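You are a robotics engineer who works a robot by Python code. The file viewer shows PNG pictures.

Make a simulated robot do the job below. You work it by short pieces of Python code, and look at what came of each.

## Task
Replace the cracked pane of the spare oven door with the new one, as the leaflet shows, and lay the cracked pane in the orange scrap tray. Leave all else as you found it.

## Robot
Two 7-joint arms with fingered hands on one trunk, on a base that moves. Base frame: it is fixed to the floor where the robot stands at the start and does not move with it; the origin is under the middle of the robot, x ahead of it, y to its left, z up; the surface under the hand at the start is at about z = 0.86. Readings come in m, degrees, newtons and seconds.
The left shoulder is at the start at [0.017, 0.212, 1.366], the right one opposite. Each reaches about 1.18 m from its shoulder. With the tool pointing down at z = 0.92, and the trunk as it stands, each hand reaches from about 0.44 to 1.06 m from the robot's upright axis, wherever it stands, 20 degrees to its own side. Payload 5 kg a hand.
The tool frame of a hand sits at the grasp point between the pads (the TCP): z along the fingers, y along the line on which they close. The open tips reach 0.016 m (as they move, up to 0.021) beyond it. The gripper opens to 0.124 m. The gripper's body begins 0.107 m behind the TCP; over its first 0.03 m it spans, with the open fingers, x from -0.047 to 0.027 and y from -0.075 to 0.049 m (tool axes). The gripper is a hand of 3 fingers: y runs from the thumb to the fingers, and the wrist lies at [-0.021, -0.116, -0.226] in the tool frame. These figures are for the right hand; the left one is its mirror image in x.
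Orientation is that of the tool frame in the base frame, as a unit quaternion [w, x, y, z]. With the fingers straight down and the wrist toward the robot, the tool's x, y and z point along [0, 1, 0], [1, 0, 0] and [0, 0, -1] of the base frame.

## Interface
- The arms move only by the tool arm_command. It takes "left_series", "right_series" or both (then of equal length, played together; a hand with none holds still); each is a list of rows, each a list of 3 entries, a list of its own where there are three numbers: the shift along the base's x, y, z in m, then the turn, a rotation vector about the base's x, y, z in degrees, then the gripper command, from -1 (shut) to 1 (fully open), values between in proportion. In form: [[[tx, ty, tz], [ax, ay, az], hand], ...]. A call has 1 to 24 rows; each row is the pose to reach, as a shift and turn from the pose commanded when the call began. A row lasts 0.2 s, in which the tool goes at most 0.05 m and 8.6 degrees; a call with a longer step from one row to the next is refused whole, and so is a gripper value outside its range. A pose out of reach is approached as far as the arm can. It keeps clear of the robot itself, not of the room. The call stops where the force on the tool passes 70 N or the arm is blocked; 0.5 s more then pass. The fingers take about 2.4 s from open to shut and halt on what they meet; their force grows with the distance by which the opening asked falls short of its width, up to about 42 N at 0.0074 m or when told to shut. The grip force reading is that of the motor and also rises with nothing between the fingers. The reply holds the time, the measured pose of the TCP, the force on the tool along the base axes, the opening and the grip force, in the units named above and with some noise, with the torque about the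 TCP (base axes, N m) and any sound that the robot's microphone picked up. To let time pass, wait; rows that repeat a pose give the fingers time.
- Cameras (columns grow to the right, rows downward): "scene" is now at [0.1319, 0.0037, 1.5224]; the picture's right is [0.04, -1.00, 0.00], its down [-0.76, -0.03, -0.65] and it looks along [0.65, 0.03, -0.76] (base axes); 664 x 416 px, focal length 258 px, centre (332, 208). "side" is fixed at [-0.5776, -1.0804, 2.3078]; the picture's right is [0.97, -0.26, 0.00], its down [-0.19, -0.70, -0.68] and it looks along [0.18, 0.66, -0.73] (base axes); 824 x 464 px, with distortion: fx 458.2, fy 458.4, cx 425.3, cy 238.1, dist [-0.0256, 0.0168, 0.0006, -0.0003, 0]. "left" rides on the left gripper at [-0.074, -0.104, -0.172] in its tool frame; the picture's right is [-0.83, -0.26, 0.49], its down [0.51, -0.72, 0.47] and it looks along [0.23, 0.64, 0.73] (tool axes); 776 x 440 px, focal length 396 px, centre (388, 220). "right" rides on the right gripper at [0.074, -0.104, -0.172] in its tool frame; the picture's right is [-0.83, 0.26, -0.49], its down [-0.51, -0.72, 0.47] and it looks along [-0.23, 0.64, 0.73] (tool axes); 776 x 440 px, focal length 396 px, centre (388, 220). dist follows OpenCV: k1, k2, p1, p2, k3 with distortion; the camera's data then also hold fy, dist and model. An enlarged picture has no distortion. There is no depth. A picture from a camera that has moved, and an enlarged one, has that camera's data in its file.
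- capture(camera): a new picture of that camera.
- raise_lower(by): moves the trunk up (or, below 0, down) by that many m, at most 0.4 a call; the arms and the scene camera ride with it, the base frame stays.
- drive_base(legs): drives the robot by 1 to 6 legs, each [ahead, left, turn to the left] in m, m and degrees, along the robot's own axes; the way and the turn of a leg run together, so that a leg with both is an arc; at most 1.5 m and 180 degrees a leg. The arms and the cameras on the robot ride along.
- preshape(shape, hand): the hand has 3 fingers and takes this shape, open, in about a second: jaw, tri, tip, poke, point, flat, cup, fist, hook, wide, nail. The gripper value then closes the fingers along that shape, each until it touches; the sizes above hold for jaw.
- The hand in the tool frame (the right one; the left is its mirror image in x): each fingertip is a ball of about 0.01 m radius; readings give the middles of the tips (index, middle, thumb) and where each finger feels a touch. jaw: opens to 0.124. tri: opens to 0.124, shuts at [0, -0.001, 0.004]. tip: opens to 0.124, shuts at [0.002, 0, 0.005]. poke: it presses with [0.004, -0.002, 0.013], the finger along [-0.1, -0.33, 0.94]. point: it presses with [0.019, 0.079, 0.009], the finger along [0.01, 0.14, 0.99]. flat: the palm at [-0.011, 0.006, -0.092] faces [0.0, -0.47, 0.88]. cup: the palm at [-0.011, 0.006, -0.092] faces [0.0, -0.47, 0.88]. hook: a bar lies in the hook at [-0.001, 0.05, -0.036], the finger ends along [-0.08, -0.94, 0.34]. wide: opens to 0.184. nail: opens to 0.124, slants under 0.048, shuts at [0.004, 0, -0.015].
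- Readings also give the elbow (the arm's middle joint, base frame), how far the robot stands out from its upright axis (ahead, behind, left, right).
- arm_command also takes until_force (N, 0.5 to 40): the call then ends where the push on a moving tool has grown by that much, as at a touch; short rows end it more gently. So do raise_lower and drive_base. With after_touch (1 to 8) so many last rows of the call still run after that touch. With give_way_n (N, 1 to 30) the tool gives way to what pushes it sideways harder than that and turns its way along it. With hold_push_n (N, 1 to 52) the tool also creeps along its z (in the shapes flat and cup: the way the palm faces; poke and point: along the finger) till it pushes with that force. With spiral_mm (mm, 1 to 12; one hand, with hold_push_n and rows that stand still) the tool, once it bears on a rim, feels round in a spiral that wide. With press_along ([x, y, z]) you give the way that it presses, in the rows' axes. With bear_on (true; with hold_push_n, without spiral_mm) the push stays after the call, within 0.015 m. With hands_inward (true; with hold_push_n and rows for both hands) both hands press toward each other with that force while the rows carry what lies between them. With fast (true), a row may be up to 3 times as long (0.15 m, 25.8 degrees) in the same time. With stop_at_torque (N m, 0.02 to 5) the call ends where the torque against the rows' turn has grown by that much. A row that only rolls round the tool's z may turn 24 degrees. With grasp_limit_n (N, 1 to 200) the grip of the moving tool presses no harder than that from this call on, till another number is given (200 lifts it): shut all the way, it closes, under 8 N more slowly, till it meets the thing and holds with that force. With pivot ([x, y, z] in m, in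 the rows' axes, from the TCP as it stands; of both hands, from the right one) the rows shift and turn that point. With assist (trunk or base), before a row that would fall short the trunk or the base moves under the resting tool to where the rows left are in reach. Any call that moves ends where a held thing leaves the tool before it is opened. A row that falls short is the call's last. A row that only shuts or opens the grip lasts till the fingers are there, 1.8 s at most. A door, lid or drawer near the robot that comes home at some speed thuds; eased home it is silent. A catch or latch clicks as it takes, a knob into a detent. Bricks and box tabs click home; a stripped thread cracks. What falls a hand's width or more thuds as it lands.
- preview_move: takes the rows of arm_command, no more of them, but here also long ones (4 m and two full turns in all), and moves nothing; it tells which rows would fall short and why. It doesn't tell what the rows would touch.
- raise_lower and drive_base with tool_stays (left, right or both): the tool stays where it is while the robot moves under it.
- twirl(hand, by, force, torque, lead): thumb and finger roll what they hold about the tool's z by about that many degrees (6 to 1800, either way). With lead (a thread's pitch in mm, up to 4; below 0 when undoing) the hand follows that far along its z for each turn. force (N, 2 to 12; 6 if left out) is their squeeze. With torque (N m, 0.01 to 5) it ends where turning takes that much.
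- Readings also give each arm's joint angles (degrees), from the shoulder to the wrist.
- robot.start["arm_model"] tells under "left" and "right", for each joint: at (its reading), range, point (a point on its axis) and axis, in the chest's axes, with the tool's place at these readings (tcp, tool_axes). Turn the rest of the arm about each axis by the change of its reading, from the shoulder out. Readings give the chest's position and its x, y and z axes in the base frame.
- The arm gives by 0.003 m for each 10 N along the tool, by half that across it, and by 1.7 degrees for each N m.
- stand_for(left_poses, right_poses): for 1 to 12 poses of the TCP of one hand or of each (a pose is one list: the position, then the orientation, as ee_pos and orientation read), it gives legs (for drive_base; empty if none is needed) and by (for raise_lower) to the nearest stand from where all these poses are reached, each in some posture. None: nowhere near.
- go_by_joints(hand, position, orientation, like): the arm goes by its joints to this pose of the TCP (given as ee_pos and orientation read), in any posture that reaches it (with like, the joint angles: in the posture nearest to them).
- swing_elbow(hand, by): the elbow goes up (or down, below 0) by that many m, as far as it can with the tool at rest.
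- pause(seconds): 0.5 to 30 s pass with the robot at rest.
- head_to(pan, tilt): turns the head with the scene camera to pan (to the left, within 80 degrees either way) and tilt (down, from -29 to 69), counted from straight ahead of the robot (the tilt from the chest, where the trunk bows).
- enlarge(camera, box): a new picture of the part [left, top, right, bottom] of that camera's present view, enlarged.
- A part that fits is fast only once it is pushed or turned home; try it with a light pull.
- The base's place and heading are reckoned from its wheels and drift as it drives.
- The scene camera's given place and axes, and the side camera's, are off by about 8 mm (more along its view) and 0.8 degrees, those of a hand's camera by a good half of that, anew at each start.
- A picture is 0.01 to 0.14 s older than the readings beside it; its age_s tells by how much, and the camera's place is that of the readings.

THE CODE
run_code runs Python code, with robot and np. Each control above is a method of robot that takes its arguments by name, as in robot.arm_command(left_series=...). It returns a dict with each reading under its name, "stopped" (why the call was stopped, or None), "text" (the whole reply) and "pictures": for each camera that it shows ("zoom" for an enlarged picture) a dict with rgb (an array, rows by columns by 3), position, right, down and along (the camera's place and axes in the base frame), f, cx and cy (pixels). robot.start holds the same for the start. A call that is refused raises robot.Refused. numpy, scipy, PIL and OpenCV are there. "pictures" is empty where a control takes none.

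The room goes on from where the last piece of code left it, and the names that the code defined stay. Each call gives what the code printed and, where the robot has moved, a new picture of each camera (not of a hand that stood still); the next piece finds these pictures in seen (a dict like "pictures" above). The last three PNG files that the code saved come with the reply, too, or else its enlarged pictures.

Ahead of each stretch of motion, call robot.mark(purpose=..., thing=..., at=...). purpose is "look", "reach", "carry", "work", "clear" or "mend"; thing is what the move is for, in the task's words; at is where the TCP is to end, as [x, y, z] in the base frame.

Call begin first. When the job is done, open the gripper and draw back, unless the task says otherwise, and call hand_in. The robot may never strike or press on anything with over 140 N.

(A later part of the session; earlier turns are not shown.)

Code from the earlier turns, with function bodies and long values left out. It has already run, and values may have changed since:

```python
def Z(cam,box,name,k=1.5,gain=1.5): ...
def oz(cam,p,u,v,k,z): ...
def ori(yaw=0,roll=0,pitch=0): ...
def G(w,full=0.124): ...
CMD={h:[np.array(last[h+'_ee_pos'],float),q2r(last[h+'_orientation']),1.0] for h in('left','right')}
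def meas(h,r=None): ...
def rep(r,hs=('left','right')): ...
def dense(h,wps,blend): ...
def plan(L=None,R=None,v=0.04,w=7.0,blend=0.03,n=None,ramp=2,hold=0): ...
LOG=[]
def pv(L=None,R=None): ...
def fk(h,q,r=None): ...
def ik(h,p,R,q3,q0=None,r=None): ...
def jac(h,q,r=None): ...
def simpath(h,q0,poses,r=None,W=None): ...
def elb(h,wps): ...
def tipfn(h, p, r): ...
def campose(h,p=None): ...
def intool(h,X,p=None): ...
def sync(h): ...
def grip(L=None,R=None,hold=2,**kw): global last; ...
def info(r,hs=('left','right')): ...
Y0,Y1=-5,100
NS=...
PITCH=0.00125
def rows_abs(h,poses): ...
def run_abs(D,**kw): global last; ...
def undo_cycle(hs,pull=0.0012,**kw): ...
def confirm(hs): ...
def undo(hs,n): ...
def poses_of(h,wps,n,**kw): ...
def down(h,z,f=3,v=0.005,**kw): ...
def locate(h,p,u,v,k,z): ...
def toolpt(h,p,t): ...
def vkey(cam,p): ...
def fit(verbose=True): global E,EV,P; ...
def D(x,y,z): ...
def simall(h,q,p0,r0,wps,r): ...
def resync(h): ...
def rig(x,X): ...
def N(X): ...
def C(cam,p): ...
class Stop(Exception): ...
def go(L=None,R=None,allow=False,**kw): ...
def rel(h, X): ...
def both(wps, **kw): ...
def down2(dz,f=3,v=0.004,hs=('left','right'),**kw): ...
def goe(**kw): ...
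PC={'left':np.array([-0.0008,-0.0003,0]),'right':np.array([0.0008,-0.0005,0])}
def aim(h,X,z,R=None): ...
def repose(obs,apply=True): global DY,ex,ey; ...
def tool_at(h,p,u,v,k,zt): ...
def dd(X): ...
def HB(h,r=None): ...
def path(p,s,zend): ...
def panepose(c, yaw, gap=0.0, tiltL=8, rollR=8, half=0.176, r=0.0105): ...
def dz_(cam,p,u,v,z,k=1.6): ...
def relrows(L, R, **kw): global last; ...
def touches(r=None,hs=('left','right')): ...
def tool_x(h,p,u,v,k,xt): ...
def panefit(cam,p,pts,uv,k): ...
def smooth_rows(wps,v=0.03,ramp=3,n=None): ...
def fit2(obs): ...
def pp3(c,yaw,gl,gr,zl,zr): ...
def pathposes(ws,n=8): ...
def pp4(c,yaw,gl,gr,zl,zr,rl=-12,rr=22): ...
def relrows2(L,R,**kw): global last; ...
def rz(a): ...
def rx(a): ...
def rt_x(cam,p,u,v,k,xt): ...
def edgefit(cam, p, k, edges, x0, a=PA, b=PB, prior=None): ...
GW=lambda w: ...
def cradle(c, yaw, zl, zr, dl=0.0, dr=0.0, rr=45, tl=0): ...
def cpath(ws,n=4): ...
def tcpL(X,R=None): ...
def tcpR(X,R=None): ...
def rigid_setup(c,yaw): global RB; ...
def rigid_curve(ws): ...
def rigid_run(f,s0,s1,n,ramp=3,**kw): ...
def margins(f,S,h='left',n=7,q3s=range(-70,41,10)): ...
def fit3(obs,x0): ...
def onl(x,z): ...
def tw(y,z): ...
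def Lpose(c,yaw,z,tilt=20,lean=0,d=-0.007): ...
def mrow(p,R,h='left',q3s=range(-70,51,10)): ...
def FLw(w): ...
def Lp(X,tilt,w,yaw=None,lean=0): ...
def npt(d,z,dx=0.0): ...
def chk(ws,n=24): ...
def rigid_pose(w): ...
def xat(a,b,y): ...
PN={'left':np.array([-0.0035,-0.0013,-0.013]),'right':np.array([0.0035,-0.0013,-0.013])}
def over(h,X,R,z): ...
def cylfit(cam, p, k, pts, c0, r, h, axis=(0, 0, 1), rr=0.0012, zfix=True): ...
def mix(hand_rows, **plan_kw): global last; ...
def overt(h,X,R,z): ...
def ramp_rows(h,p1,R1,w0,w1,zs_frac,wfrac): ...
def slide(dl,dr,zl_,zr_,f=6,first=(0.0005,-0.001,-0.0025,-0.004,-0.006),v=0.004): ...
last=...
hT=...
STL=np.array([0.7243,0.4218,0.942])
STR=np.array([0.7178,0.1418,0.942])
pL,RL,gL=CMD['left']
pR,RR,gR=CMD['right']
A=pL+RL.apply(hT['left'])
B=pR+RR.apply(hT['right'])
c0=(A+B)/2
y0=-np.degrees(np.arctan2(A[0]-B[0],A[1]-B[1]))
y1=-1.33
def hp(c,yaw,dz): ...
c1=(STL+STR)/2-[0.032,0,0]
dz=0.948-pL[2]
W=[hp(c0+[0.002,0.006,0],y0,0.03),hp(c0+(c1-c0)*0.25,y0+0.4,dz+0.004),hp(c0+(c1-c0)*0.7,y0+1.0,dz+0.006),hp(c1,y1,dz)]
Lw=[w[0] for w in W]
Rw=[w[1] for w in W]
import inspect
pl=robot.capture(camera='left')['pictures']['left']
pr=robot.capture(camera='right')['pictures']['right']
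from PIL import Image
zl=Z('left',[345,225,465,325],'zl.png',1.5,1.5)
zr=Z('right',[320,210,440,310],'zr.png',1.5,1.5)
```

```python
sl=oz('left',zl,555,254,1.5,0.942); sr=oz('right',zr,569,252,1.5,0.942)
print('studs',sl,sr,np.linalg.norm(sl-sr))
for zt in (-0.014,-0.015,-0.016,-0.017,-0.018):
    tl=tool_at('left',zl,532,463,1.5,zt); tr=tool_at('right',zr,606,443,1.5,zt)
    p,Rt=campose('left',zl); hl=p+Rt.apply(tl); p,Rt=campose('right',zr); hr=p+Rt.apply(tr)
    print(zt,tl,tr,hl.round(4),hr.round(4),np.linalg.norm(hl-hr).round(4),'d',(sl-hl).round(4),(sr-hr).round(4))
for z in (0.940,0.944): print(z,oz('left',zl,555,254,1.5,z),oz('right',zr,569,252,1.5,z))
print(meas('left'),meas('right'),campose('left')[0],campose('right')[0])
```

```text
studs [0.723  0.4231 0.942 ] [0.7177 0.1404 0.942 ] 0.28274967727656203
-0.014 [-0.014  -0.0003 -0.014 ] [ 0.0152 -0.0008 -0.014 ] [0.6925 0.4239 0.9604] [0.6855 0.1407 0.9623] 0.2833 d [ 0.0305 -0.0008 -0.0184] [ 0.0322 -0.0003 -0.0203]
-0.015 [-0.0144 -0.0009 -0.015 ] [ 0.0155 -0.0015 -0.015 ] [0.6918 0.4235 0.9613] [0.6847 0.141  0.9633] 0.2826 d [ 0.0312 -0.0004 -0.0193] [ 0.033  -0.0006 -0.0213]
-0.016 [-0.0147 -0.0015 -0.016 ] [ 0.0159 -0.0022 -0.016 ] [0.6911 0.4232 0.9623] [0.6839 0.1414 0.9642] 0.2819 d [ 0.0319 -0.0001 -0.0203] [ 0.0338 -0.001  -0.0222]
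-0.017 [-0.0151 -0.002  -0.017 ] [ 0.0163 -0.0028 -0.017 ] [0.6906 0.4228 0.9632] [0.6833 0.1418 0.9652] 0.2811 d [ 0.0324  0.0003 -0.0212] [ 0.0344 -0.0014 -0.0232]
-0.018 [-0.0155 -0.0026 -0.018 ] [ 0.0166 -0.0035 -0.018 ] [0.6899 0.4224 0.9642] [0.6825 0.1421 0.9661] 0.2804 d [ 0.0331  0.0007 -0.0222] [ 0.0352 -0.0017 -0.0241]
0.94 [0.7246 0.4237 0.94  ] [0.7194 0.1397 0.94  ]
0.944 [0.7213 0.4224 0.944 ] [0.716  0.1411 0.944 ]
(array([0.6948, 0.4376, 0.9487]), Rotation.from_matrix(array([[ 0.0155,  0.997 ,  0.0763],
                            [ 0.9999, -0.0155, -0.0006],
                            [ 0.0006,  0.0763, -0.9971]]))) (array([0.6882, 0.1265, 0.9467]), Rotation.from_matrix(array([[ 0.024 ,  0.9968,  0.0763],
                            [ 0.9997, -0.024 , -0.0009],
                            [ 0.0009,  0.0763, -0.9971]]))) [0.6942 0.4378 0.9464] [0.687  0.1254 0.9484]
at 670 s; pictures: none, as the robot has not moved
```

```python
pL,RL_,gL=CMD['left']; pR,RR_,gR=CMD['right']
dL=np.array([0.0320,-0.0004,0]); dR=np.array([0.0331,-0.0004,0])
robot.mark(purpose='carry',thing='handle',at=list((pR+dR+[0,0,-0.007]).round(4)))
r=go(L=[(pL+dL*0.8+[0,0,-0.002],RL_,gL),(pL+dL+[0,0,-0.007],RL_,gL)],R=[(pR+dR*0.8+[0,0,-0.002],RR_,gR),(pR+dR+[0,0,-0.007],RR_,gR)],v=0.01,hold=2)
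zl=Z('left',[360,260,440,330],'zl.png',1.5,1.6)
zr=Z('right',[340,243,420,313],'zr.png',1.5,1.6)
```

```text
left [0.727  0.4359 0.9392] [-1.03 -0.02 -4.46] F [0.32, 2.33, -0.69] T [-0.06, -0.03, 0.03] w 0.0146 gf 12.4 idx [-0.0053  0.0156 -0.0139] th [-0.0027 -0.0213 -0.0175] elb [0.17 0.38 1.07]
  right [0.7219 0.1249 0.9413] [-1.12 -0.02 -4.46] F [0.42, -2.02, -0.89] T [0.02, 0.02, 0.01] w 0.0153 gf 12.9 idx [ 0.0059  0.0159 -0.0143] th [ 0.0035 -0.0209 -0.0171] elb [ 0.44 -0.31  1.18]
   > left_touch: [[-0.0034, 0.0092, -0.0138], -, [-0.0019, -0.0125, -0.0137]]
   > right_touch: [[0.0034, 0.0086, -0.0132], -, [0.003, -0.0131, -0.014]]
at 672 s; pictures: scene, right, left, side, zl.png, zr.png
```

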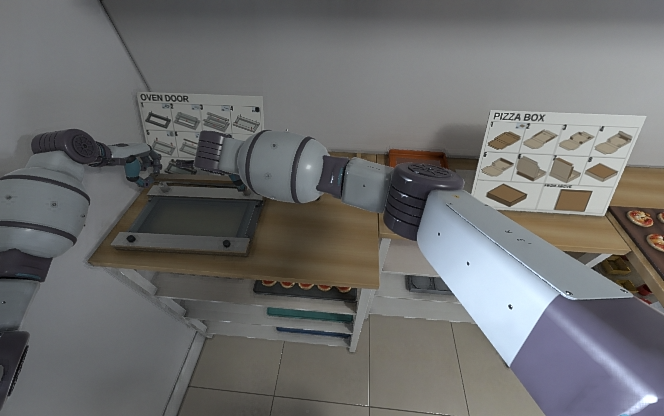

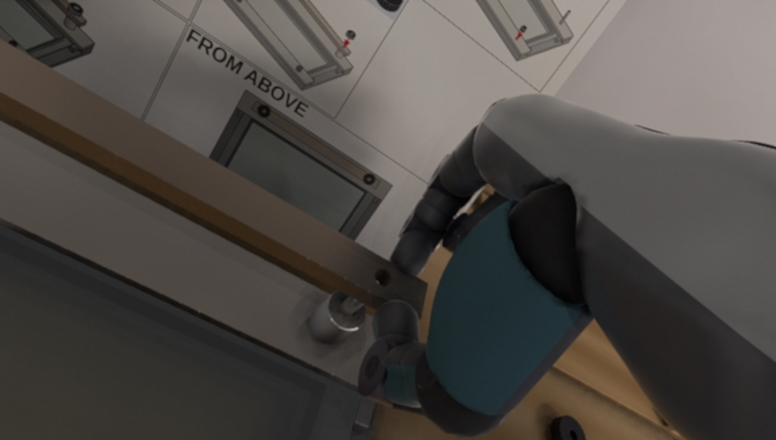

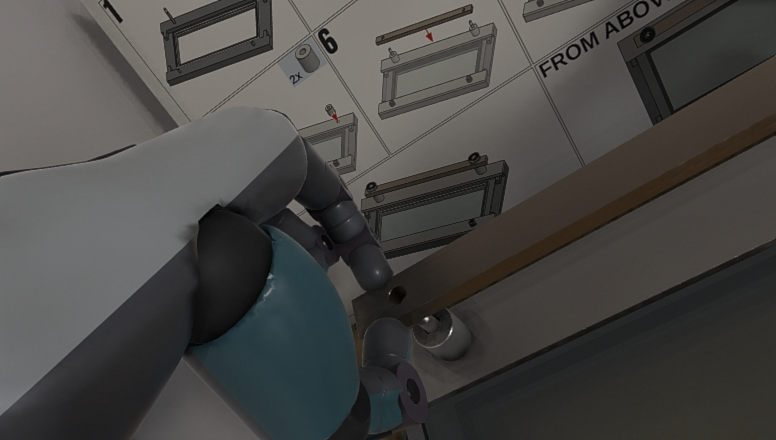

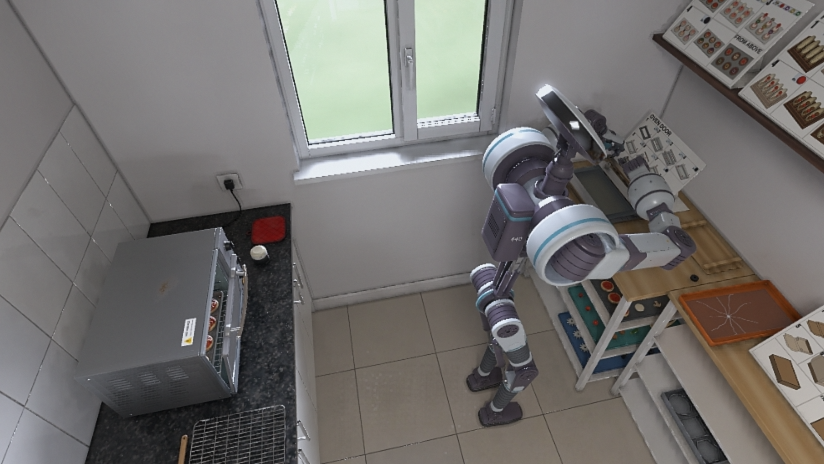

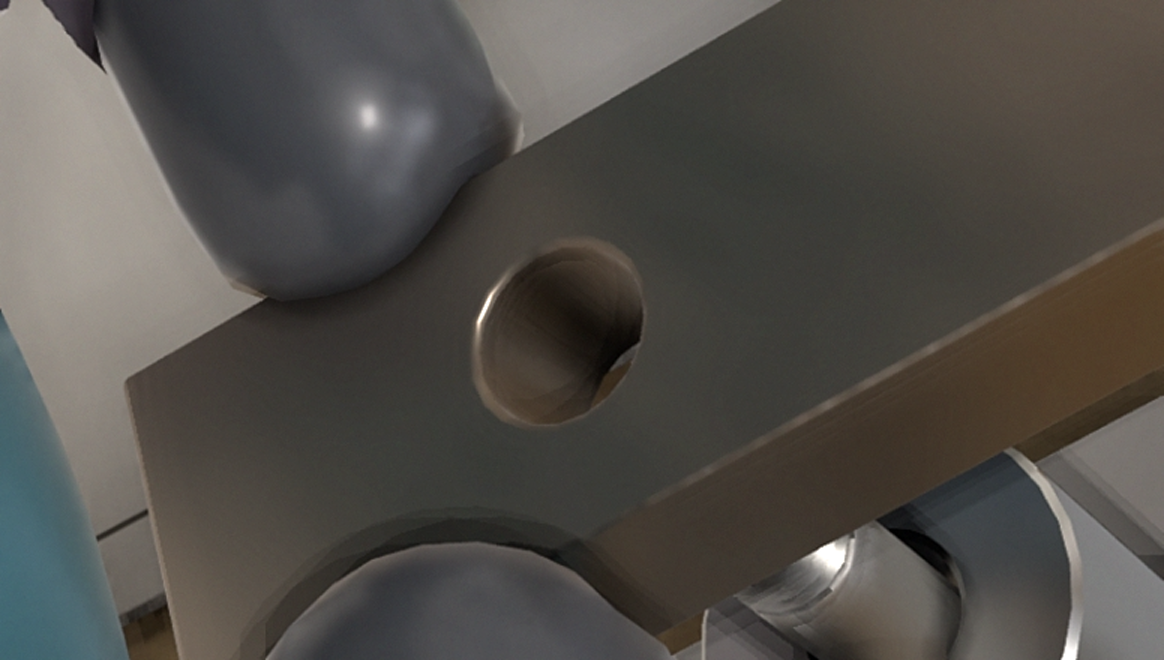

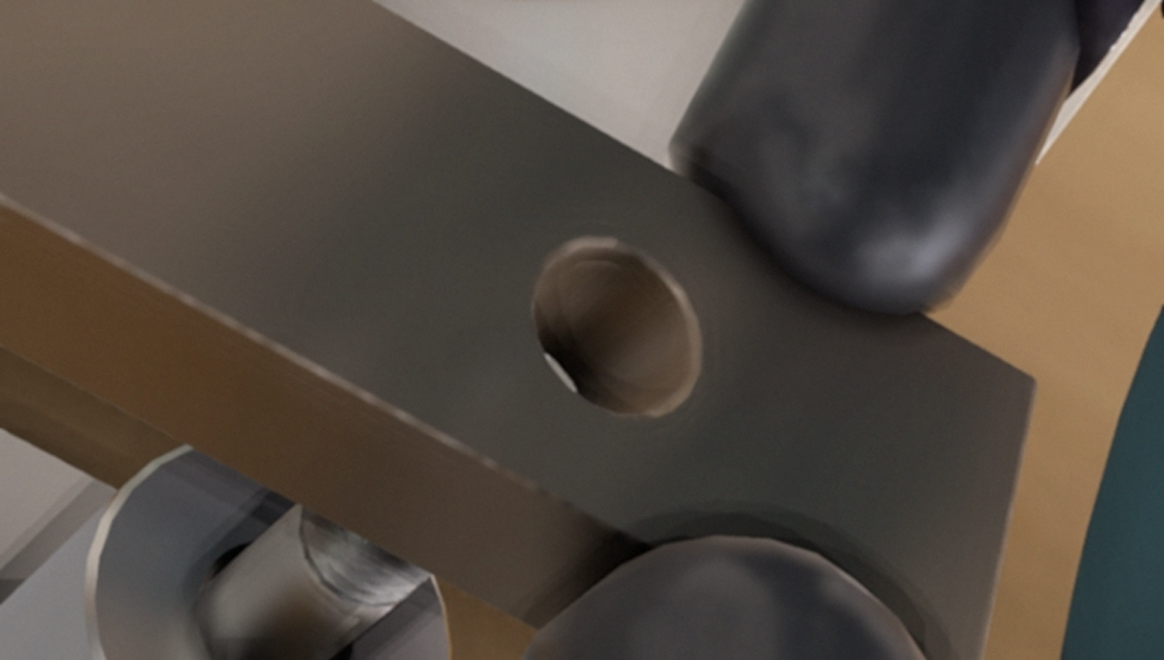

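```python
robot.mark(purpose='carry',thing='handle',at=[float(CMD['right'][0][0]),float(CMD['right'][0][1]),0.9115])
r=down2(0.031,f=3.5,v=0.003)
zl=Z('left',[360,260,460,350],'zl.png',1.5,1.6)
zr=Z('right',[320,243,420,333],'zr.png',1.5,1.6)
```

```text
down: stopped in row 3 (left hand): the force on the tool changed by as much as w
  left [0.727  0.4366 0.9382] [-1.05  0.09 -4.49] F [-0.1, 0.4, -0.3] T [-0.04, -0.01, 0.03] w 0.0149 gf 13.0 idx [-0.0053  0.0156 -0.0139] th [-0.0027 -0.0213 -0.0175] elb [0.17 0.37 1.07]
  right [0.7223 0.1255 0.9387] [-1.15  0.02 -4.47] F [0.1, -0.9, -1.2] T [-0.01, 0.03, 0.02] w 0.0153 gf 13.6 idx [ 0.0059  0.0159 -0.0143] th [ 0.0035 -0.0209 -0.0171] elb [ 0.45 -0.31  1.18]
   > left_touch: [[-0.0043, 0.009, -0.0127], -, [-0.0023, -0.0131, -0.0145]]
   > right_touch: [[0.0044, 0.0089, -0.0126], -, [0.0028, -0.0129, -0.0142]]
at 673 s; pictures: scene, side, zl.png, zr.png
```

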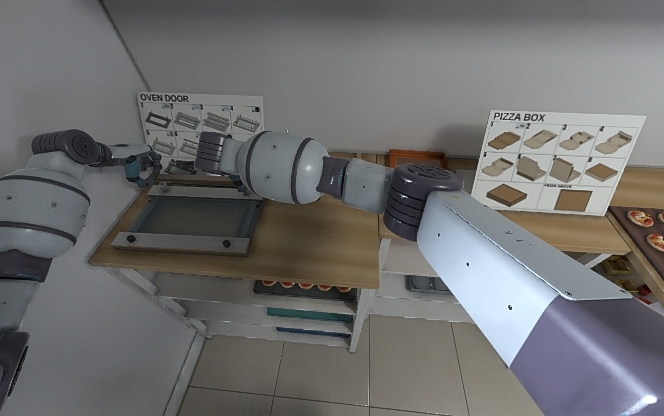

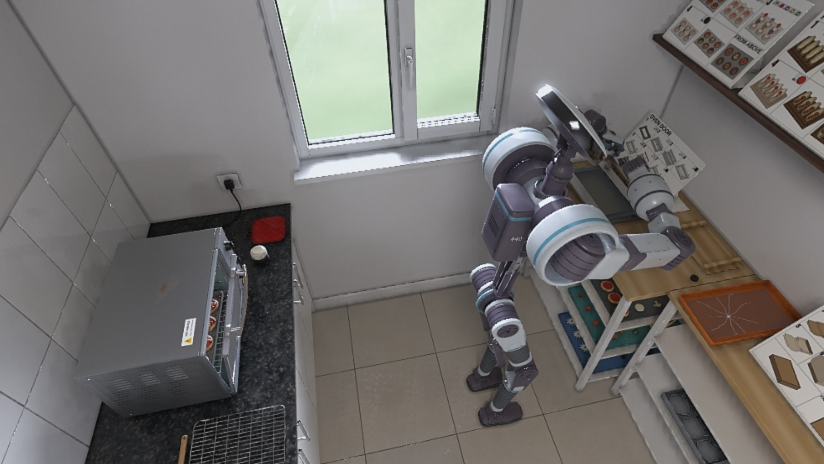

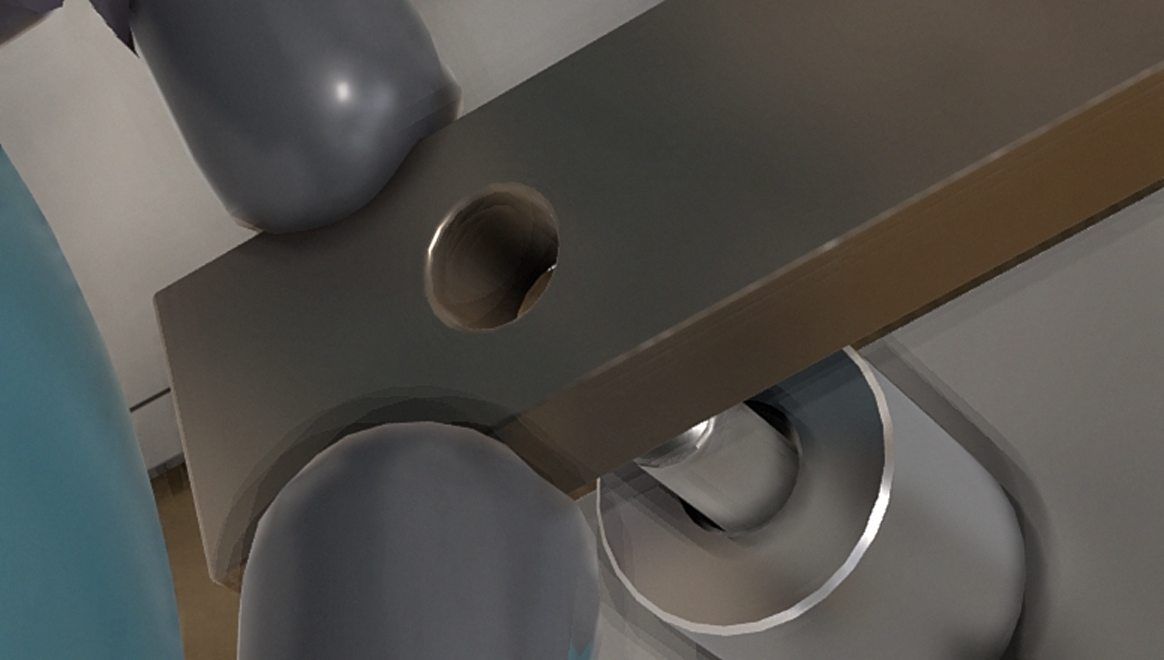

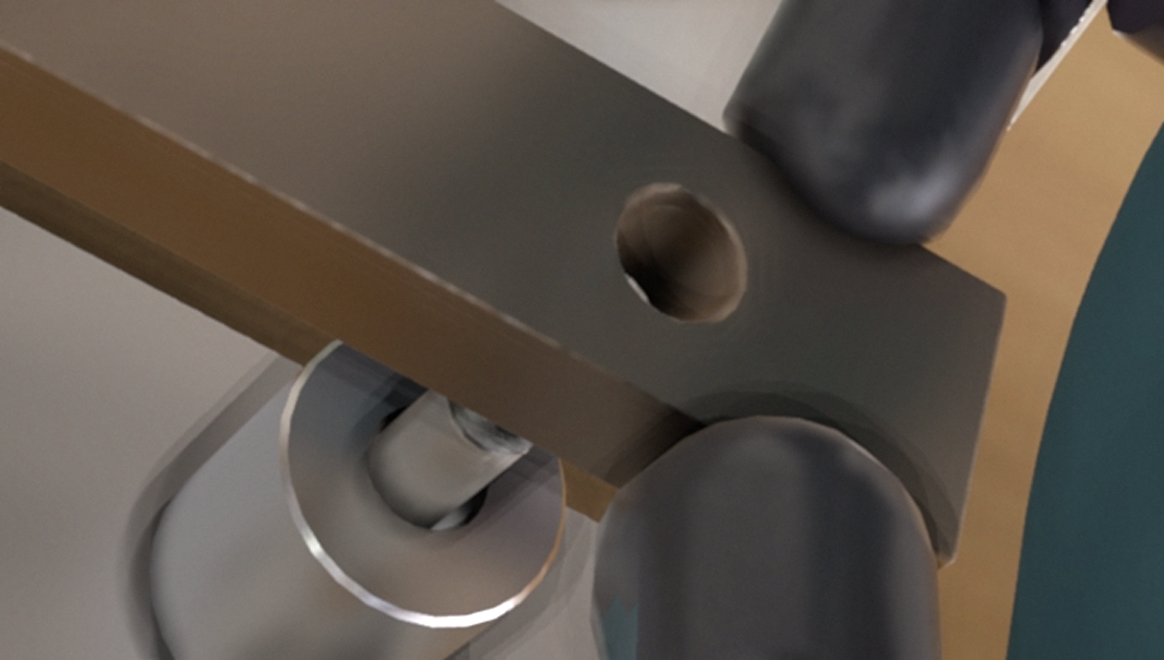

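```python
print(r['text'])
def circ(P):
    P=np.array(P)[:,:2]; A=np.c_[2*P,np.ones(len(P))]; s=np.linalg.lstsq(A,(P**2).sum(1),rcond=None)[0]; return s[:2].round(4),round(float(np.sqrt(s[2]+s[:2]@s[:2])),4)
spL=[(848,348),(880,400),(892,470),(878,530),(830,590),(780,620),(730,631),(670,615),(620,570),(598,510)]
spR=[(340,343),(300,380),(283,440),(292,505),(330,570),(385,610),(445,624),(505,607),(550,560),(566,500)]
for z in (0.914,0.916,0.918):
    print(z,circ([oz('left',zl,u,v,1.5,z) for u,v in spL]),circ([oz('right',zr,u,v,1.5,z) for u,v in spR]))
for zt in (-0.014,-0.0155,-0.017):
    tl=tool_at('left',zl,491,256,1.5,zt); tr=tool_at('right',zr,681,252,1.5,zt)
    p,Rt=campose('left',zl); hl=p+Rt.apply(tl); p,Rt=campose('right',zr); hr=p+Rt.apply(tr)
    print(zt,tl,tr,hl.round(4),hr.round(4))
```

```text
clock: 673.1
left_ee_pos: [0.727, 0.4359, 0.9395]
left_orientation: [0.027, 0.712, 0.701, 0.027]
left_force: [-0.1, 0.4, -0.3]
left_wrist_torque: [-0.04, -0.01, 0.03]
left_grip_width: 0.0149
left_gripper_force: 13.0
left_shape: nail
left_fingertips: [[-0.0053, 0.0156, -0.0139], [0.0129, -0.0033, -0.0702], [-0.0027, -0.0213, -0.0175]]
left_touch: [[-0.0043, 0.009, -0.0127], -, [-0.0023, -0.0131, -0.0145]]
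left_joint angles: [30.5, 46.0, 1.0, 79.9, 50.0, -63.5, -9.7]
left_elbow: [0.1681, 0.3747, 1.0727]
right_ee_pos: [0.7229, 0.1253, 0.9401]
right_orientation: [0.029, 0.714, 0.699, 0.028]
right_force: [0.1, -0.9, -1.2]
right_wrist_torque: [-0.01, 0.03, 0.02]
right_grip_width: 0.0153
right_gripper_force: 13.6
right_shape: nail
right_fingertips: [[0.0059, 0.0159, -0.0143], [-0.0128, -0.003, -0.0709], [0.0035, -0.0209, -0.0171]]
right_touch: [[0.0044, 0.0089, -0.0126], -, [0.0028, -0.0129, -0.0142]]
right_joint angles: [75.3, -5.6, -84.5, 71.1, 23.7, -80.7, 80.4]
right_elbow: [0.4476, -0.3121, 1.1758]
left joints allow a turn about the tool's z of: [100.0, -100.0]
right joints allow a turn about the tool's z of: [50.0, -130.0]
trunk travel left (down, up): [-0.552, 0.012]
robot x, y, heading: [0.0033, -0.1825, -0.0]
stands out: [0.791, 0.26, 0.71, 0.284]
chest position: [-0.0052, -0.181, 1.3713]
chest axes: [[0.9858, -0.0023, -0.1682], [0.0023, 1.0, 0.0], [0.1682, -0.0004, 0.9858]]
head pan, tilt: [2.5, 49.5]
stops so far: 1
stopped in row 3 (left hand): the force on the tool changed by as much as was asked; the commanded pose now lies on the row's line, as far along as the tool got
0.914 (array([0.7248, 0.4232]), 0.0119) (array([0.7203, 0.1406]), 0.0119)
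0.916 (array([0.7237, 0.4226]), 0.0117) (array([0.7191, 0.1413]), 0.0118)
0.918 (array([0.7225, 0.422 ]), 0.0116) (array([0.7179, 0.1419]), 0.0116)
-0.014 [-0.0141 -0.0002 -0.014 ] [ 0.0152 -0.001  -0.014 ] [0.7254 0.4225 0.9521] [0.7205 0.1408 0.9526]
-0.0155 [-0.0147 -0.0011 -0.0155] [ 0.0157 -0.002  -0.0155] [0.7244 0.4219 0.9535] [0.7194 0.1413 0.954 ]
-0.017 [-0.0152 -0.002  -0.017 ] [ 0.0163 -0.003  -0.017 ] [0.7234 0.4214 0.9549] [0.7183 0.1419 0.9554]
at 673 s; pictures: none, as the robot has not moved
```

```python
r=slide([-0.0006,0.0002,0],[-0.0004,0.0002,0],0.910,0.910,f=5.5,v=0.003)
zl=Z('left',[360,260,460,350],'zl.png',1.5,1.6)
zr=Z('right',[320,243,420,333],'zr.png',1.5,1.6)
```

```text
STOPPED stopped in row 10 (right hand): the force on the tool changed by as much as was asked; the commanded pose now lies on the row's line, as far along as the tool got
  left [0.7272 0.4371 0.9244] [-1.15  0.01 -4.36] F [-0.7, 1.7, -1.4] T [-0.07, -0.01, 0.0] w 0.0159 gf 13.4 idx [-0.0064  0.0165 -0.0149] th [-0.0041 -0.0209 -0.0169] elb [0.17 0.37 1.07]
  right [0.7209 0.1263 0.9238] [-1.18  0.08 -4.43] F [0.3, -1.9, -0.2] T [0.04, -0.01, 0.04] w 0.0162 gf 12.7 idx [ 0.0059  0.0159 -0.0143] th [ 0.0032 -0.0221 -0.0172] elb [ 0.44 -0.31  1.17]
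   > left_touch: [[-0.0042, 0.009, -0.0128], -, [-0.003, -0.0136, -0.0133]]
   > right_touch: [[0.0041, 0.0079, -0.0129], -, [0.0035, -0.0126, -0.0155]]
   > stopped in row 10 (right hand): the force on the tool changed by as much as was asked; the commanded pose now lies on the row's line, as far along as the tool got
at 676 s; pictures: scene, right, left, side, zl.png, zr.png
```

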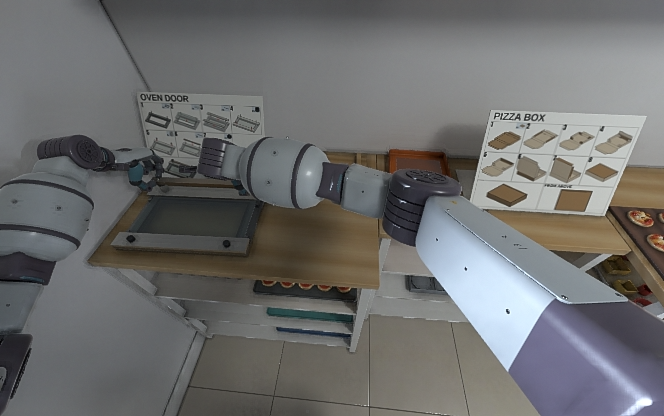

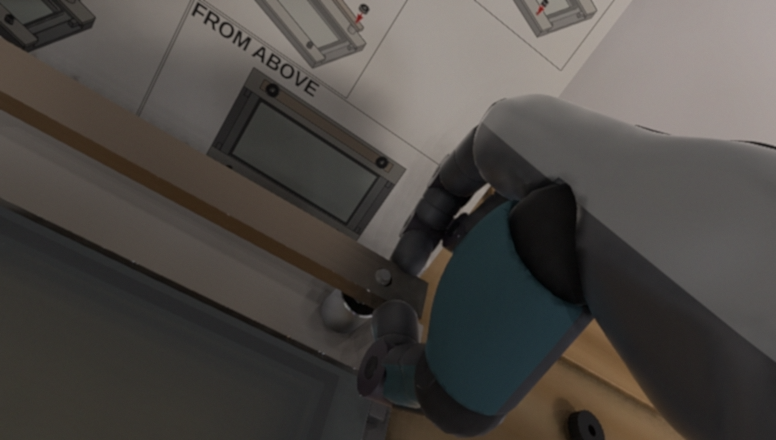

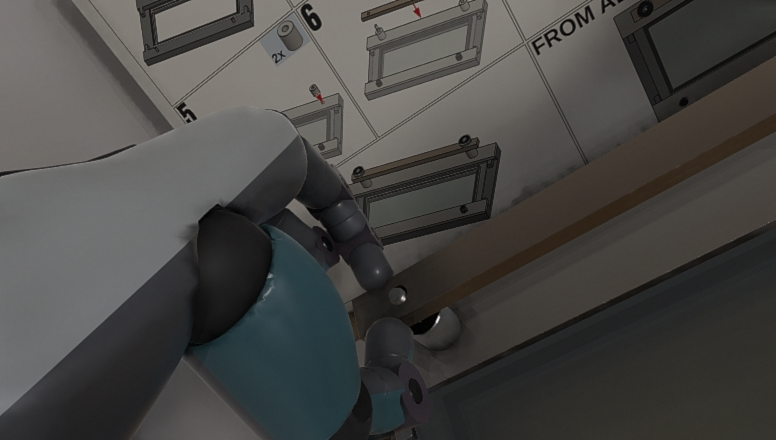

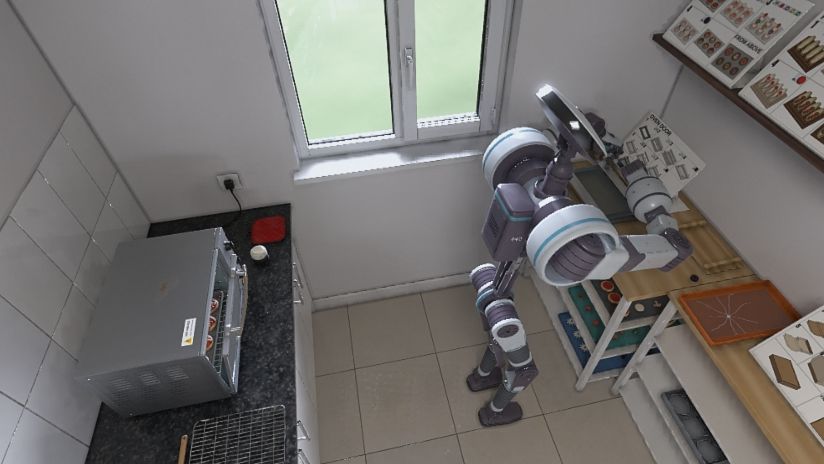

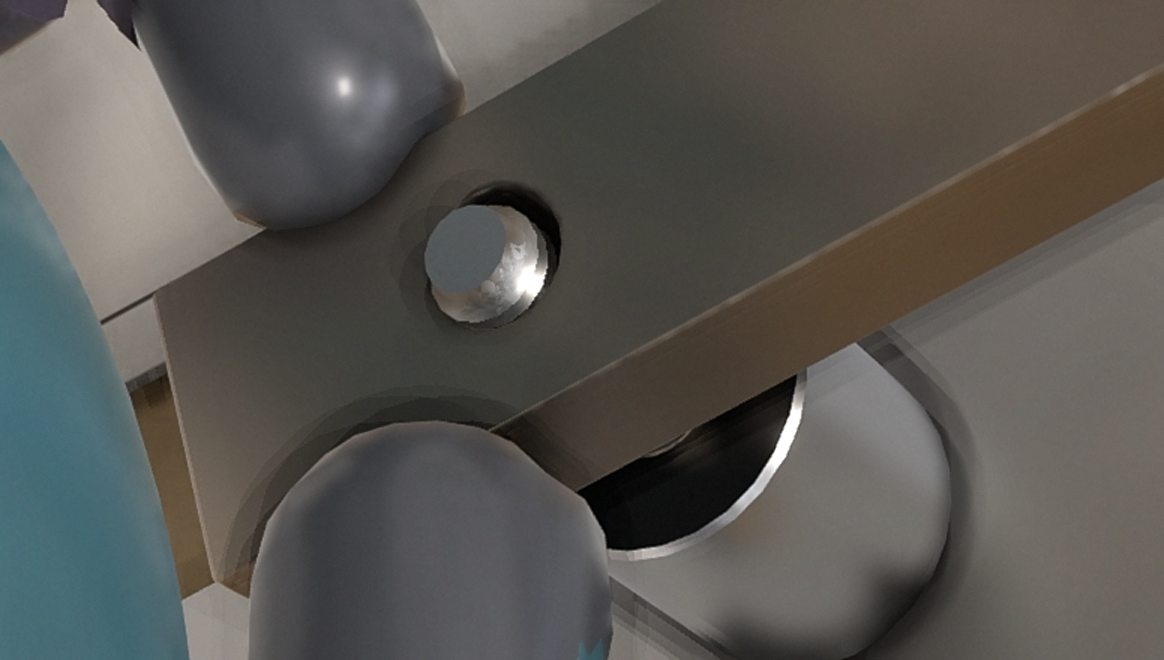

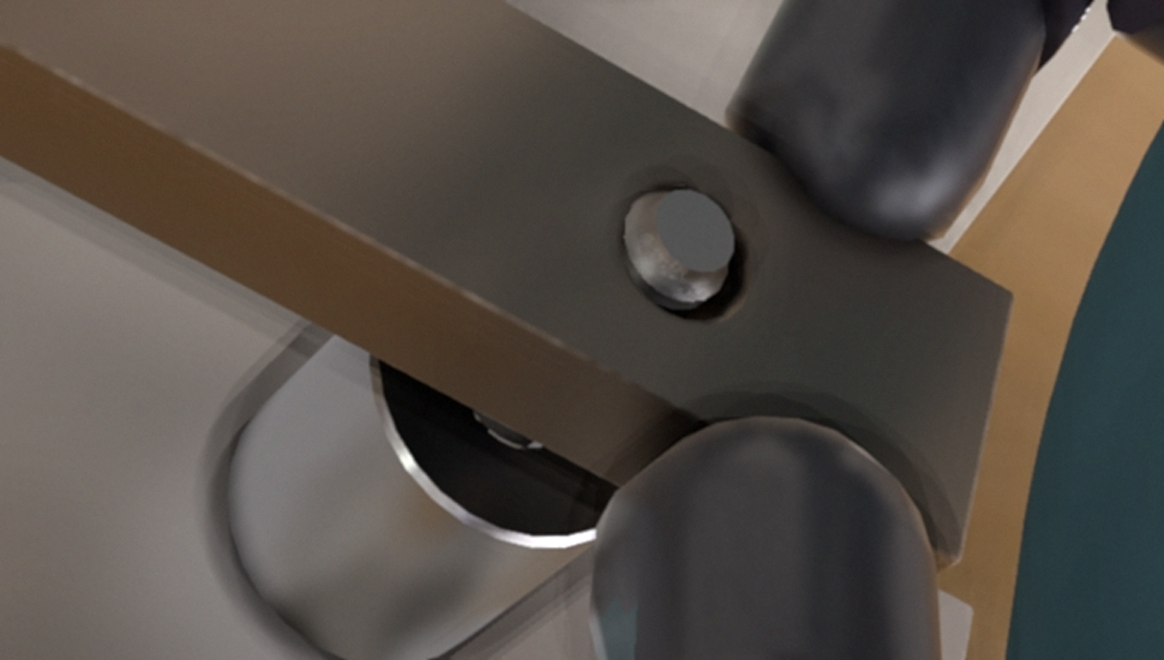

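```python
print(CMD['left'][0],CMD['right'][0])
r=slide([-0.0003,0.0005,0],[0.0001,0.0007,0],0.909,0.909,f=6,v=0.003)
zl=Z('left',[360,260,460,350],'zl.png',1.5,1.6)
zr=Z('right',[320,243,420,333],'zr.png',1.5,1.6)
```

```text
[0.7261 0.4365 0.9243] [0.7209 0.1257 0.9238]
STOPPED stopped in row 9 (right hand): the force on the tool changed by as much as was asked; the commanded pose now lies on the row's line, as far along as the tool got
  left [0.726  0.4383 0.9132] [-1.08  0.12 -4.47] F [-0.6, 1.1, 0.7] T [-0.04, 0.01, 0.03] w 0.0159 gf 13.0 idx [-0.0064  0.0165 -0.0149] th [-0.0041 -0.0209 -0.0169] elb [0.17 0.37 1.06]
  right [0.7217 0.1254 0.9125] [-1.27  0.08 -4.43] F [-0.1, -1.0, 1.9] T [0.02, 0.02, 0.01] w 0.0165 gf 12.6 idx [ 0.0059  0.0159 -0.0143] th [ 0.0032 -0.0221 -0.0172] elb [ 0.44 -0.31  1.16]
   > left_touch: [[-0.0039, 0.0095, -0.0136], -, [-0.0036, -0.0123, -0.0141]]
   > right_touch: [[0.0035, 0.0087, -0.0128], -, [0.0029, -0.0134, -0.0141]]
   > stopped in row 9 (right hand): the force on the tool changed by as much as was asked; the commanded pose now lies on the row's line, as far along as the tool got
at 678 s; pictures: scene, right, left, side, zl.png, zr.png
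```

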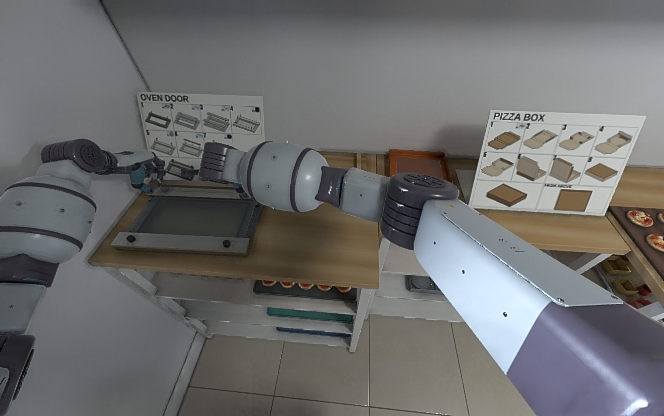

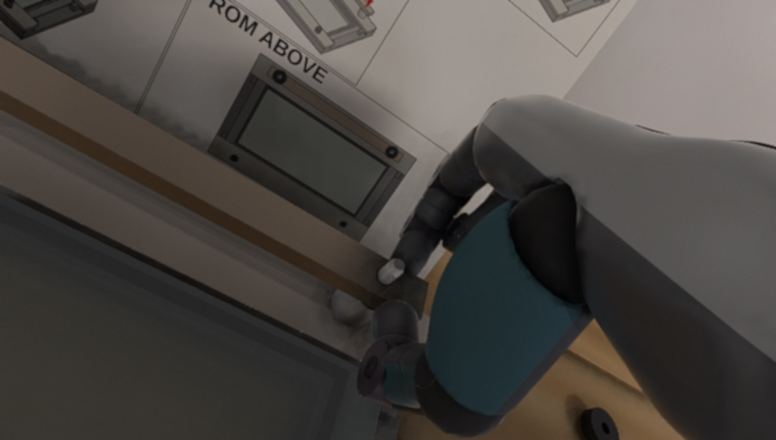

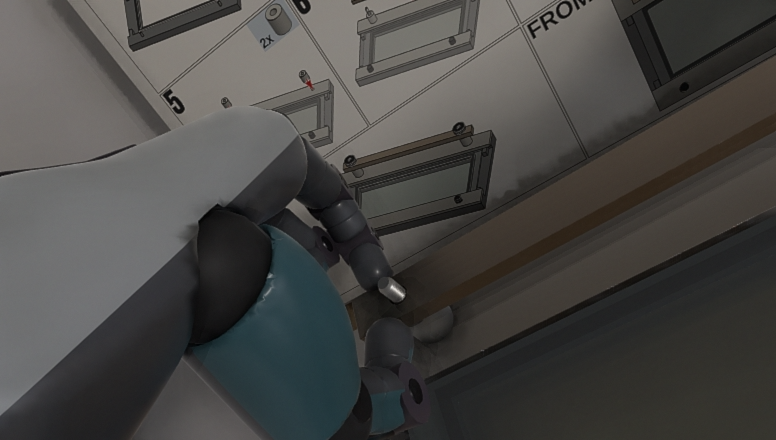

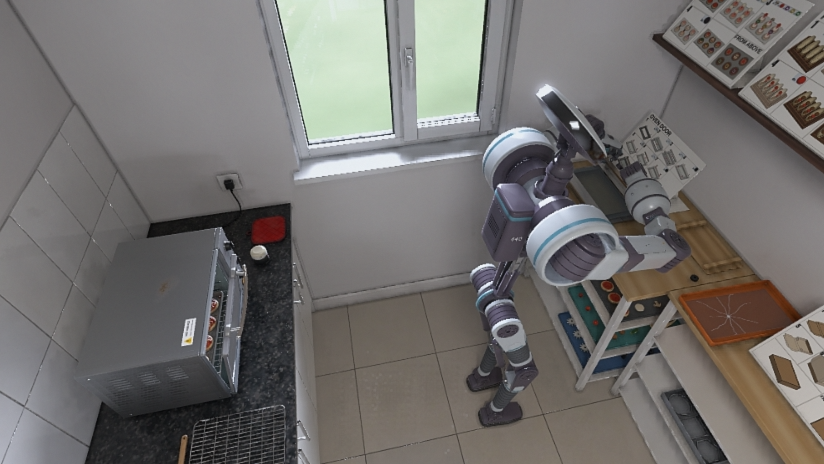

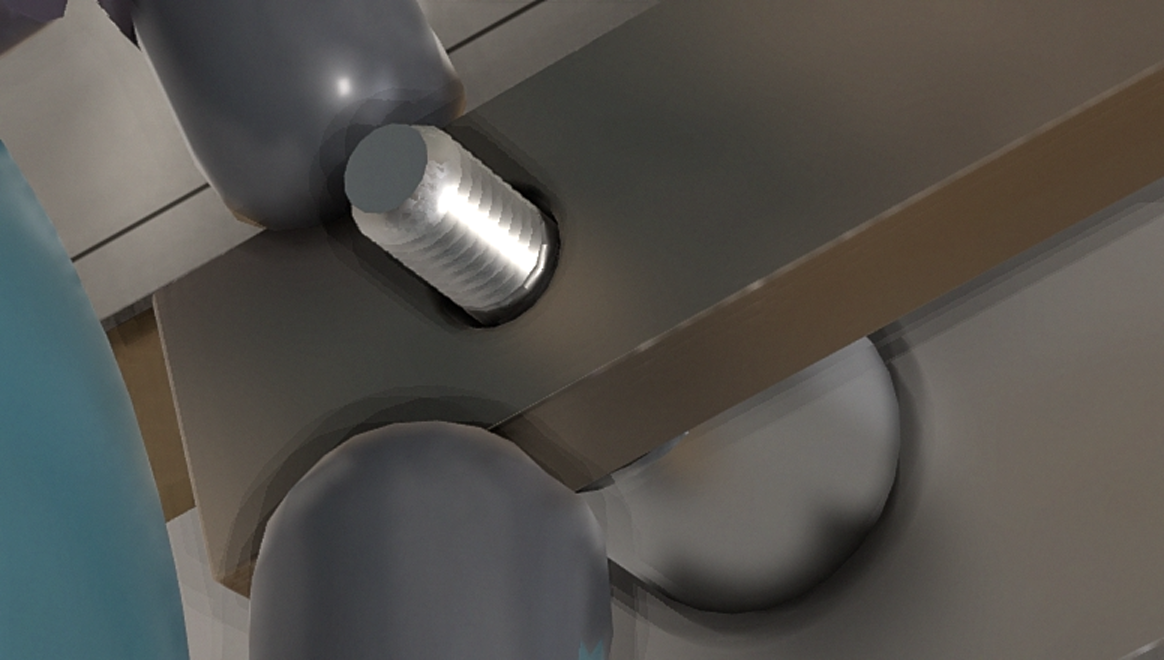

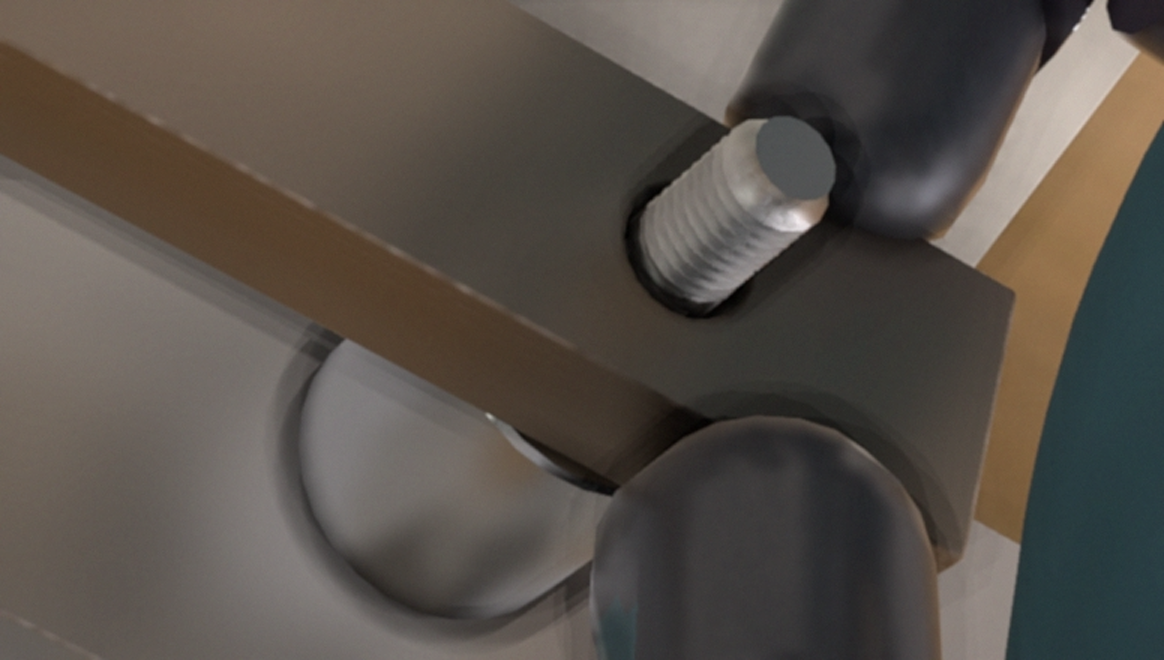

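```python
for i in range(2,19):
    q=LOG[i]
    print(i,q['clock'],[(h[0],q[h+'_ee_pos'],q[h+'_wrist_torque'],q[h+'_grip_width'],q[h+'_gripper_force'],q[h+'_shape'],q[h+'_touch']) for h in ('left','right')],q['stopped'])
print(PN,PC,NS,PITCH,Y0,Y1)
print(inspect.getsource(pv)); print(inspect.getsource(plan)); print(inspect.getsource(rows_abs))
```

```text
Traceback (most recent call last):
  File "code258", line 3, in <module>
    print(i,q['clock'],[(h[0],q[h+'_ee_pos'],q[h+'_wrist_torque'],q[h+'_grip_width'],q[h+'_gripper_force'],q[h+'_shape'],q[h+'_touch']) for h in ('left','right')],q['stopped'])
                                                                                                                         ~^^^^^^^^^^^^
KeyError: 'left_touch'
at 678 s; pictures: none, as the robot has not moved
```

```python
import collections
for sh in ('nail','tip'):
  for h in ('left','right'):
    B=collections.defaultdict(list)
    for q in LOG:
        if q.get(h+'_shape')==sh:
            ft=np.array(q[h+'_fingertips']); sep=ft[0,1]-ft[2,1]-0.02
            B[(round(sep/0.004)*0.004, q[h+'_gripper_force']>3)].append(np.r_[ft[0],ft[2],q[h+'_grip_width']])
    print(sh,h)
    for k in sorted(B):
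        if k[0]<0.06: print('   %.3f'%k[0],k[1],len(B[k]),np.mean(B[k],0).round(4))
print(nutL,nutR)
```

```text
nail left
   -0.008 True 7 [-0.0068  0.0051 -0.0151 -0.0025 -0.0088 -0.018   0.    ]
   0.012 True 7 [-0.0062  0.0132 -0.0148 -0.0037 -0.0192 -0.0172  0.0109]
   0.016 True 7 [-0.0056  0.0159 -0.0142 -0.0031 -0.0212 -0.0173  0.0152]
   0.032 False 3 [-0.0034  0.0255 -0.0137 -0.0033 -0.0279 -0.016   0.0327]
   0.036 False 3 [-0.0041  0.0274 -0.0146 -0.0032 -0.0275 -0.0166  0.034 ]
   0.036 True 4 [-0.0041  0.0273 -0.0133 -0.0029 -0.0303 -0.0157  0.0378]
   0.040 True 20 [-0.0037  0.0286 -0.0144 -0.003  -0.0306 -0.0163  0.037 ]
   0.044 False 1 [-0.0027  0.0323 -0.015  -0.0034 -0.0327 -0.0171  0.0454]
   0.048 False 7 [-0.003   0.0336 -0.0138 -0.0024 -0.0346 -0.0155  0.0475]
   0.052 False 6 [-0.0033  0.0355 -0.0122 -0.0022 -0.0364 -0.0138  0.0508]
nail right
   -0.004 True 3 [ 0.0076  0.0055 -0.0152  0.003  -0.0097 -0.017   0.    ]
   0.012 True 12 [ 0.006   0.0139 -0.0144  0.0025 -0.0181 -0.0173  0.0109]
   0.016 True 5 [ 0.0061  0.016  -0.0139  0.0033 -0.0209 -0.0172  0.0151]
   0.020 True 2 [ 0.0059  0.0159 -0.0143  0.0032 -0.0221 -0.0172  0.0164]
   0.028 False 1 [ 0.0035  0.0244 -0.0145  0.0027 -0.0248 -0.0164  0.0298]
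   0.032 False 11 [ 0.004   0.0253 -0.0146  0.0028 -0.0267 -0.0169  0.0332]
   0.036 False 3 [ 0.0037  0.0272 -0.0142  0.0033 -0.028  -0.0168  0.0343]
   0.036 True 6 [ 0.0044  0.0288 -0.0143  0.0026 -0.0289 -0.0172  0.0386]
   0.040 True 17 [ 0.0037  0.0283 -0.0142  0.003  -0.0307 -0.0163  0.0374]
   0.044 False 1 [ 0.0039  0.0316 -0.0144  0.003  -0.0333 -0.0161  0.0443]
   0.048 False 5 [ 0.0032  0.0336 -0.0147  0.0029 -0.0338 -0.0164  0.0469]
   0.048 True 1 [ 0.0018  0.034  -0.0103  0.0027 -0.0331 -0.0131  0.0527]
   0.052 False 8 [ 0.0028  0.035  -0.0129  0.0027 -0.0361 -0.0149  0.0499]
   0.056 False 1 [ 0.0017  0.0363 -0.0101  0.0022 -0.0384 -0.0105  0.0532]
tip left
   -0.004 True 1 [-0.0047  0.0074  0.0036 -0.0001 -0.0101  0.0018  0.0085]
   0.008 False 1 [-0.0028  0.0135  0.0049 -0.0004 -0.014   0.0028  0.0085]
   0.012 True 25 [-0.0026  0.0151  0.0039 -0.001  -0.0173  0.0031  0.0176]
   0.016 True 11 [-0.0026  0.0173  0.0046 -0.0005 -0.0195  0.003   0.0207]
   0.020 True 5 [-0.0029  0.0175  0.0049 -0.0002 -0.0207  0.0034  0.0193]
   0.024 False 1 [-0.0026  0.0196  0.0038 -0.0026 -0.024   0.0027  0.0284]
   0.024 True 19 [-0.0022  0.0207  0.0048 -0.0002 -0.023   0.0032  0.0242]
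   0.028 False 2 [-0.0015  0.0236  0.0048 -0.     -0.025   0.0033  0.0318]
   0.032 False 4 [-0.0015  0.0265  0.0052  0.0007 -0.0258  0.0028  0.0336]
   0.040 False 17 [-0.001   0.0301  0.0053  0.     -0.0305  0.0034  0.0398]
   0.044 False 9 [-0.0011  0.0318  0.0051 -0.     -0.0331  0.0029  0.0439]
   0.044 True 1 [-0.0013  0.0327  0.0051  0.0008 -0.033   0.0035  0.0481]
   0.056 False 1 [ 0.0001  0.0376  0.0044 -0.0004 -0.0398  0.0045  0.0572]
tip right
   -0.008 True 1 [ 0.0044  0.0065  0.0029  0.0001 -0.0068  0.0013  0.0059]
   -0.004 False 1 [ 0.0049  0.0017  0.0016 -0.0028 -0.0144  0.0039  0.0034]
   -0.004 True 1 [ 0.004   0.0057  0.0033  0.0007 -0.0092  0.0003  0.0099]
   0.000 True 1 [ 0.0038  0.0084  0.0032  0.0005 -0.0104  0.002   0.0092]
   0.004 True 1 [ 0.0121  0.0081  0.0019 -0.0029 -0.0151  0.003   0.0125]
   0.008 False 1 [ 0.0031  0.0132  0.0053 -0.0001 -0.0138  0.0045  0.0067]
   0.008 True 1 [ 0.0032  0.0131  0.005  -0.001  -0.0165  0.0027  0.0124]
   0.012 True 2 [ 0.0032  0.0142  0.0054 -0.0006 -0.0164  0.003   0.0122]
   0.016 True 12 [ 0.0027  0.017   0.005  -0.0001 -0.0194  0.0029  0.0182]
   0.020 False 1 [ 0.0019  0.0182  0.0049  0.     -0.0209  0.0023  0.0189]
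   0.020 True 5 [ 0.0025  0.0175  0.0052  0.     -0.0205  0.0029  0.0192]
   0.024 False 1 [ 0.0024  0.0219  0.0055 -0.0003 -0.0237  0.0028  0.0276]
   0.024 True 12 [ 0.0021  0.0203  0.0051  0.0009 -0.023   0.0035  0.024 ]
   0.028 False 4 [ 0.002   0.0236  0.0056  0.     -0.0255  0.0037  0.0282]
   0.032 False 7 [ 0.0011  0.0257  0.005  -0.0005 -0.0268  0.0036  0.0328]
   0.036 False 9 [ 0.0013  0.0273  0.0051  0.     -0.0282  0.0037  0.0343]
   0.036 True 1 [ 0.0009  0.0267  0.0036 -0.0014 -0.0274  0.0018  0.0462]
   0.040 False 6 [ 0.0005  0.0291  0.0048 -0.     -0.0304  0.0033  0.0385]
   0.044 False 18 [ 0.0008  0.0317  0.0048  0.0004 -0.0328  0.0032  0.0448]
   0.048 False 1 [ 0.0005  0.032   0.0052 -0.0015 -0.0343  0.0027  0.0469]
   0.056 False 1 [-0.0003  0.0377  0.004   0.0002 -0.0397  0.0028  0.0579]
Traceback (most recent call last):
  File "code260", line 12, in <module>
    print(nutL,nutR)
          ^^^^
NameError: name 'nutL' is not defined
at 678 s; pictures: none, as the robot has not moved
```

```python
nutL=np.array([0.735,-0.0865,0.8744]); nutR=np.array([0.7247,-0.267,0.8744])
RnL=ori(-15,0,-4.5); RnR=ori(15,0,-4.5); gN=G(0.043)
pL,RL_,_=CMD['left']; pR,RR_,_=CMD['right']
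hL=over('left',nutL+[-0.008,0.003,0],RnL,0.885); hR=over('right',nutR+[-0.008,-0.003,0],RnR,0.885)
WL=[(pL+[0,0,0.03],RL_,gN),(np.array([0.722,0.41,0.965]),RL_,gN),(np.array([0.722,0.06,0.965]),ori(-13,0,-4.5),gN),(hL+[0,0.01,0.03],RnL,gN),(hL,RnL,gN)]
WR=[(pR+[0,0,0.03],RR_,gN),(np.array([0.717,0.10,0.965]),RR_,gN),(np.array([0.714,-0.17,0.955]),ori(13,0,-4.5),gN),(hR+[0,0.008,0.03],RnR,gN),(hR,RnR,gN)]
pv(WL,WR)
robot.mark(purpose='clear',thing='handle',at=list((pR+[0,0,0.03]).round(4)))
r=grip(L=gN,R=gN,hold=0); info(r)
```

```text
every row is in reach
left fingertips at the last pose, as now bent (base frame): [[0.743, -0.091, 0.901], [0.725, -0.067, 0.956], [0.708, -0.079, 0.9]]
right fingertips at the last pose, as now bent (base frame): [[0.733, -0.262, 0.901], [0.716, -0.287, 0.955], [0.697, -0.274, 0.9]]
  left [0.7268 0.4371 0.913 ] [-1.07  0.17 -4.54] F [-0.02, 0.51, 0.47] T [0.0, -0.04, 0.0] w 0.0437 gf 0.0 idx [-0.0031  0.0322 -0.0151] th [-0.002  -0.0327 -0.0166] elb [0.16 0.37 1.06]
  right [0.7211 0.1262 0.9122] [-1.23 -0.04 -4.5 ] F [0.3, -0.22, 0.56] T [0.0, 0.02, -0.03] w 0.0437 gf 0.1 idx [ 0.0034  0.0322 -0.0142] th [ 0.0033 -0.0332 -0.0163] elb [ 0.44 -0.31  1.16]
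at 680 s; pictures: scene, right, left, side
```

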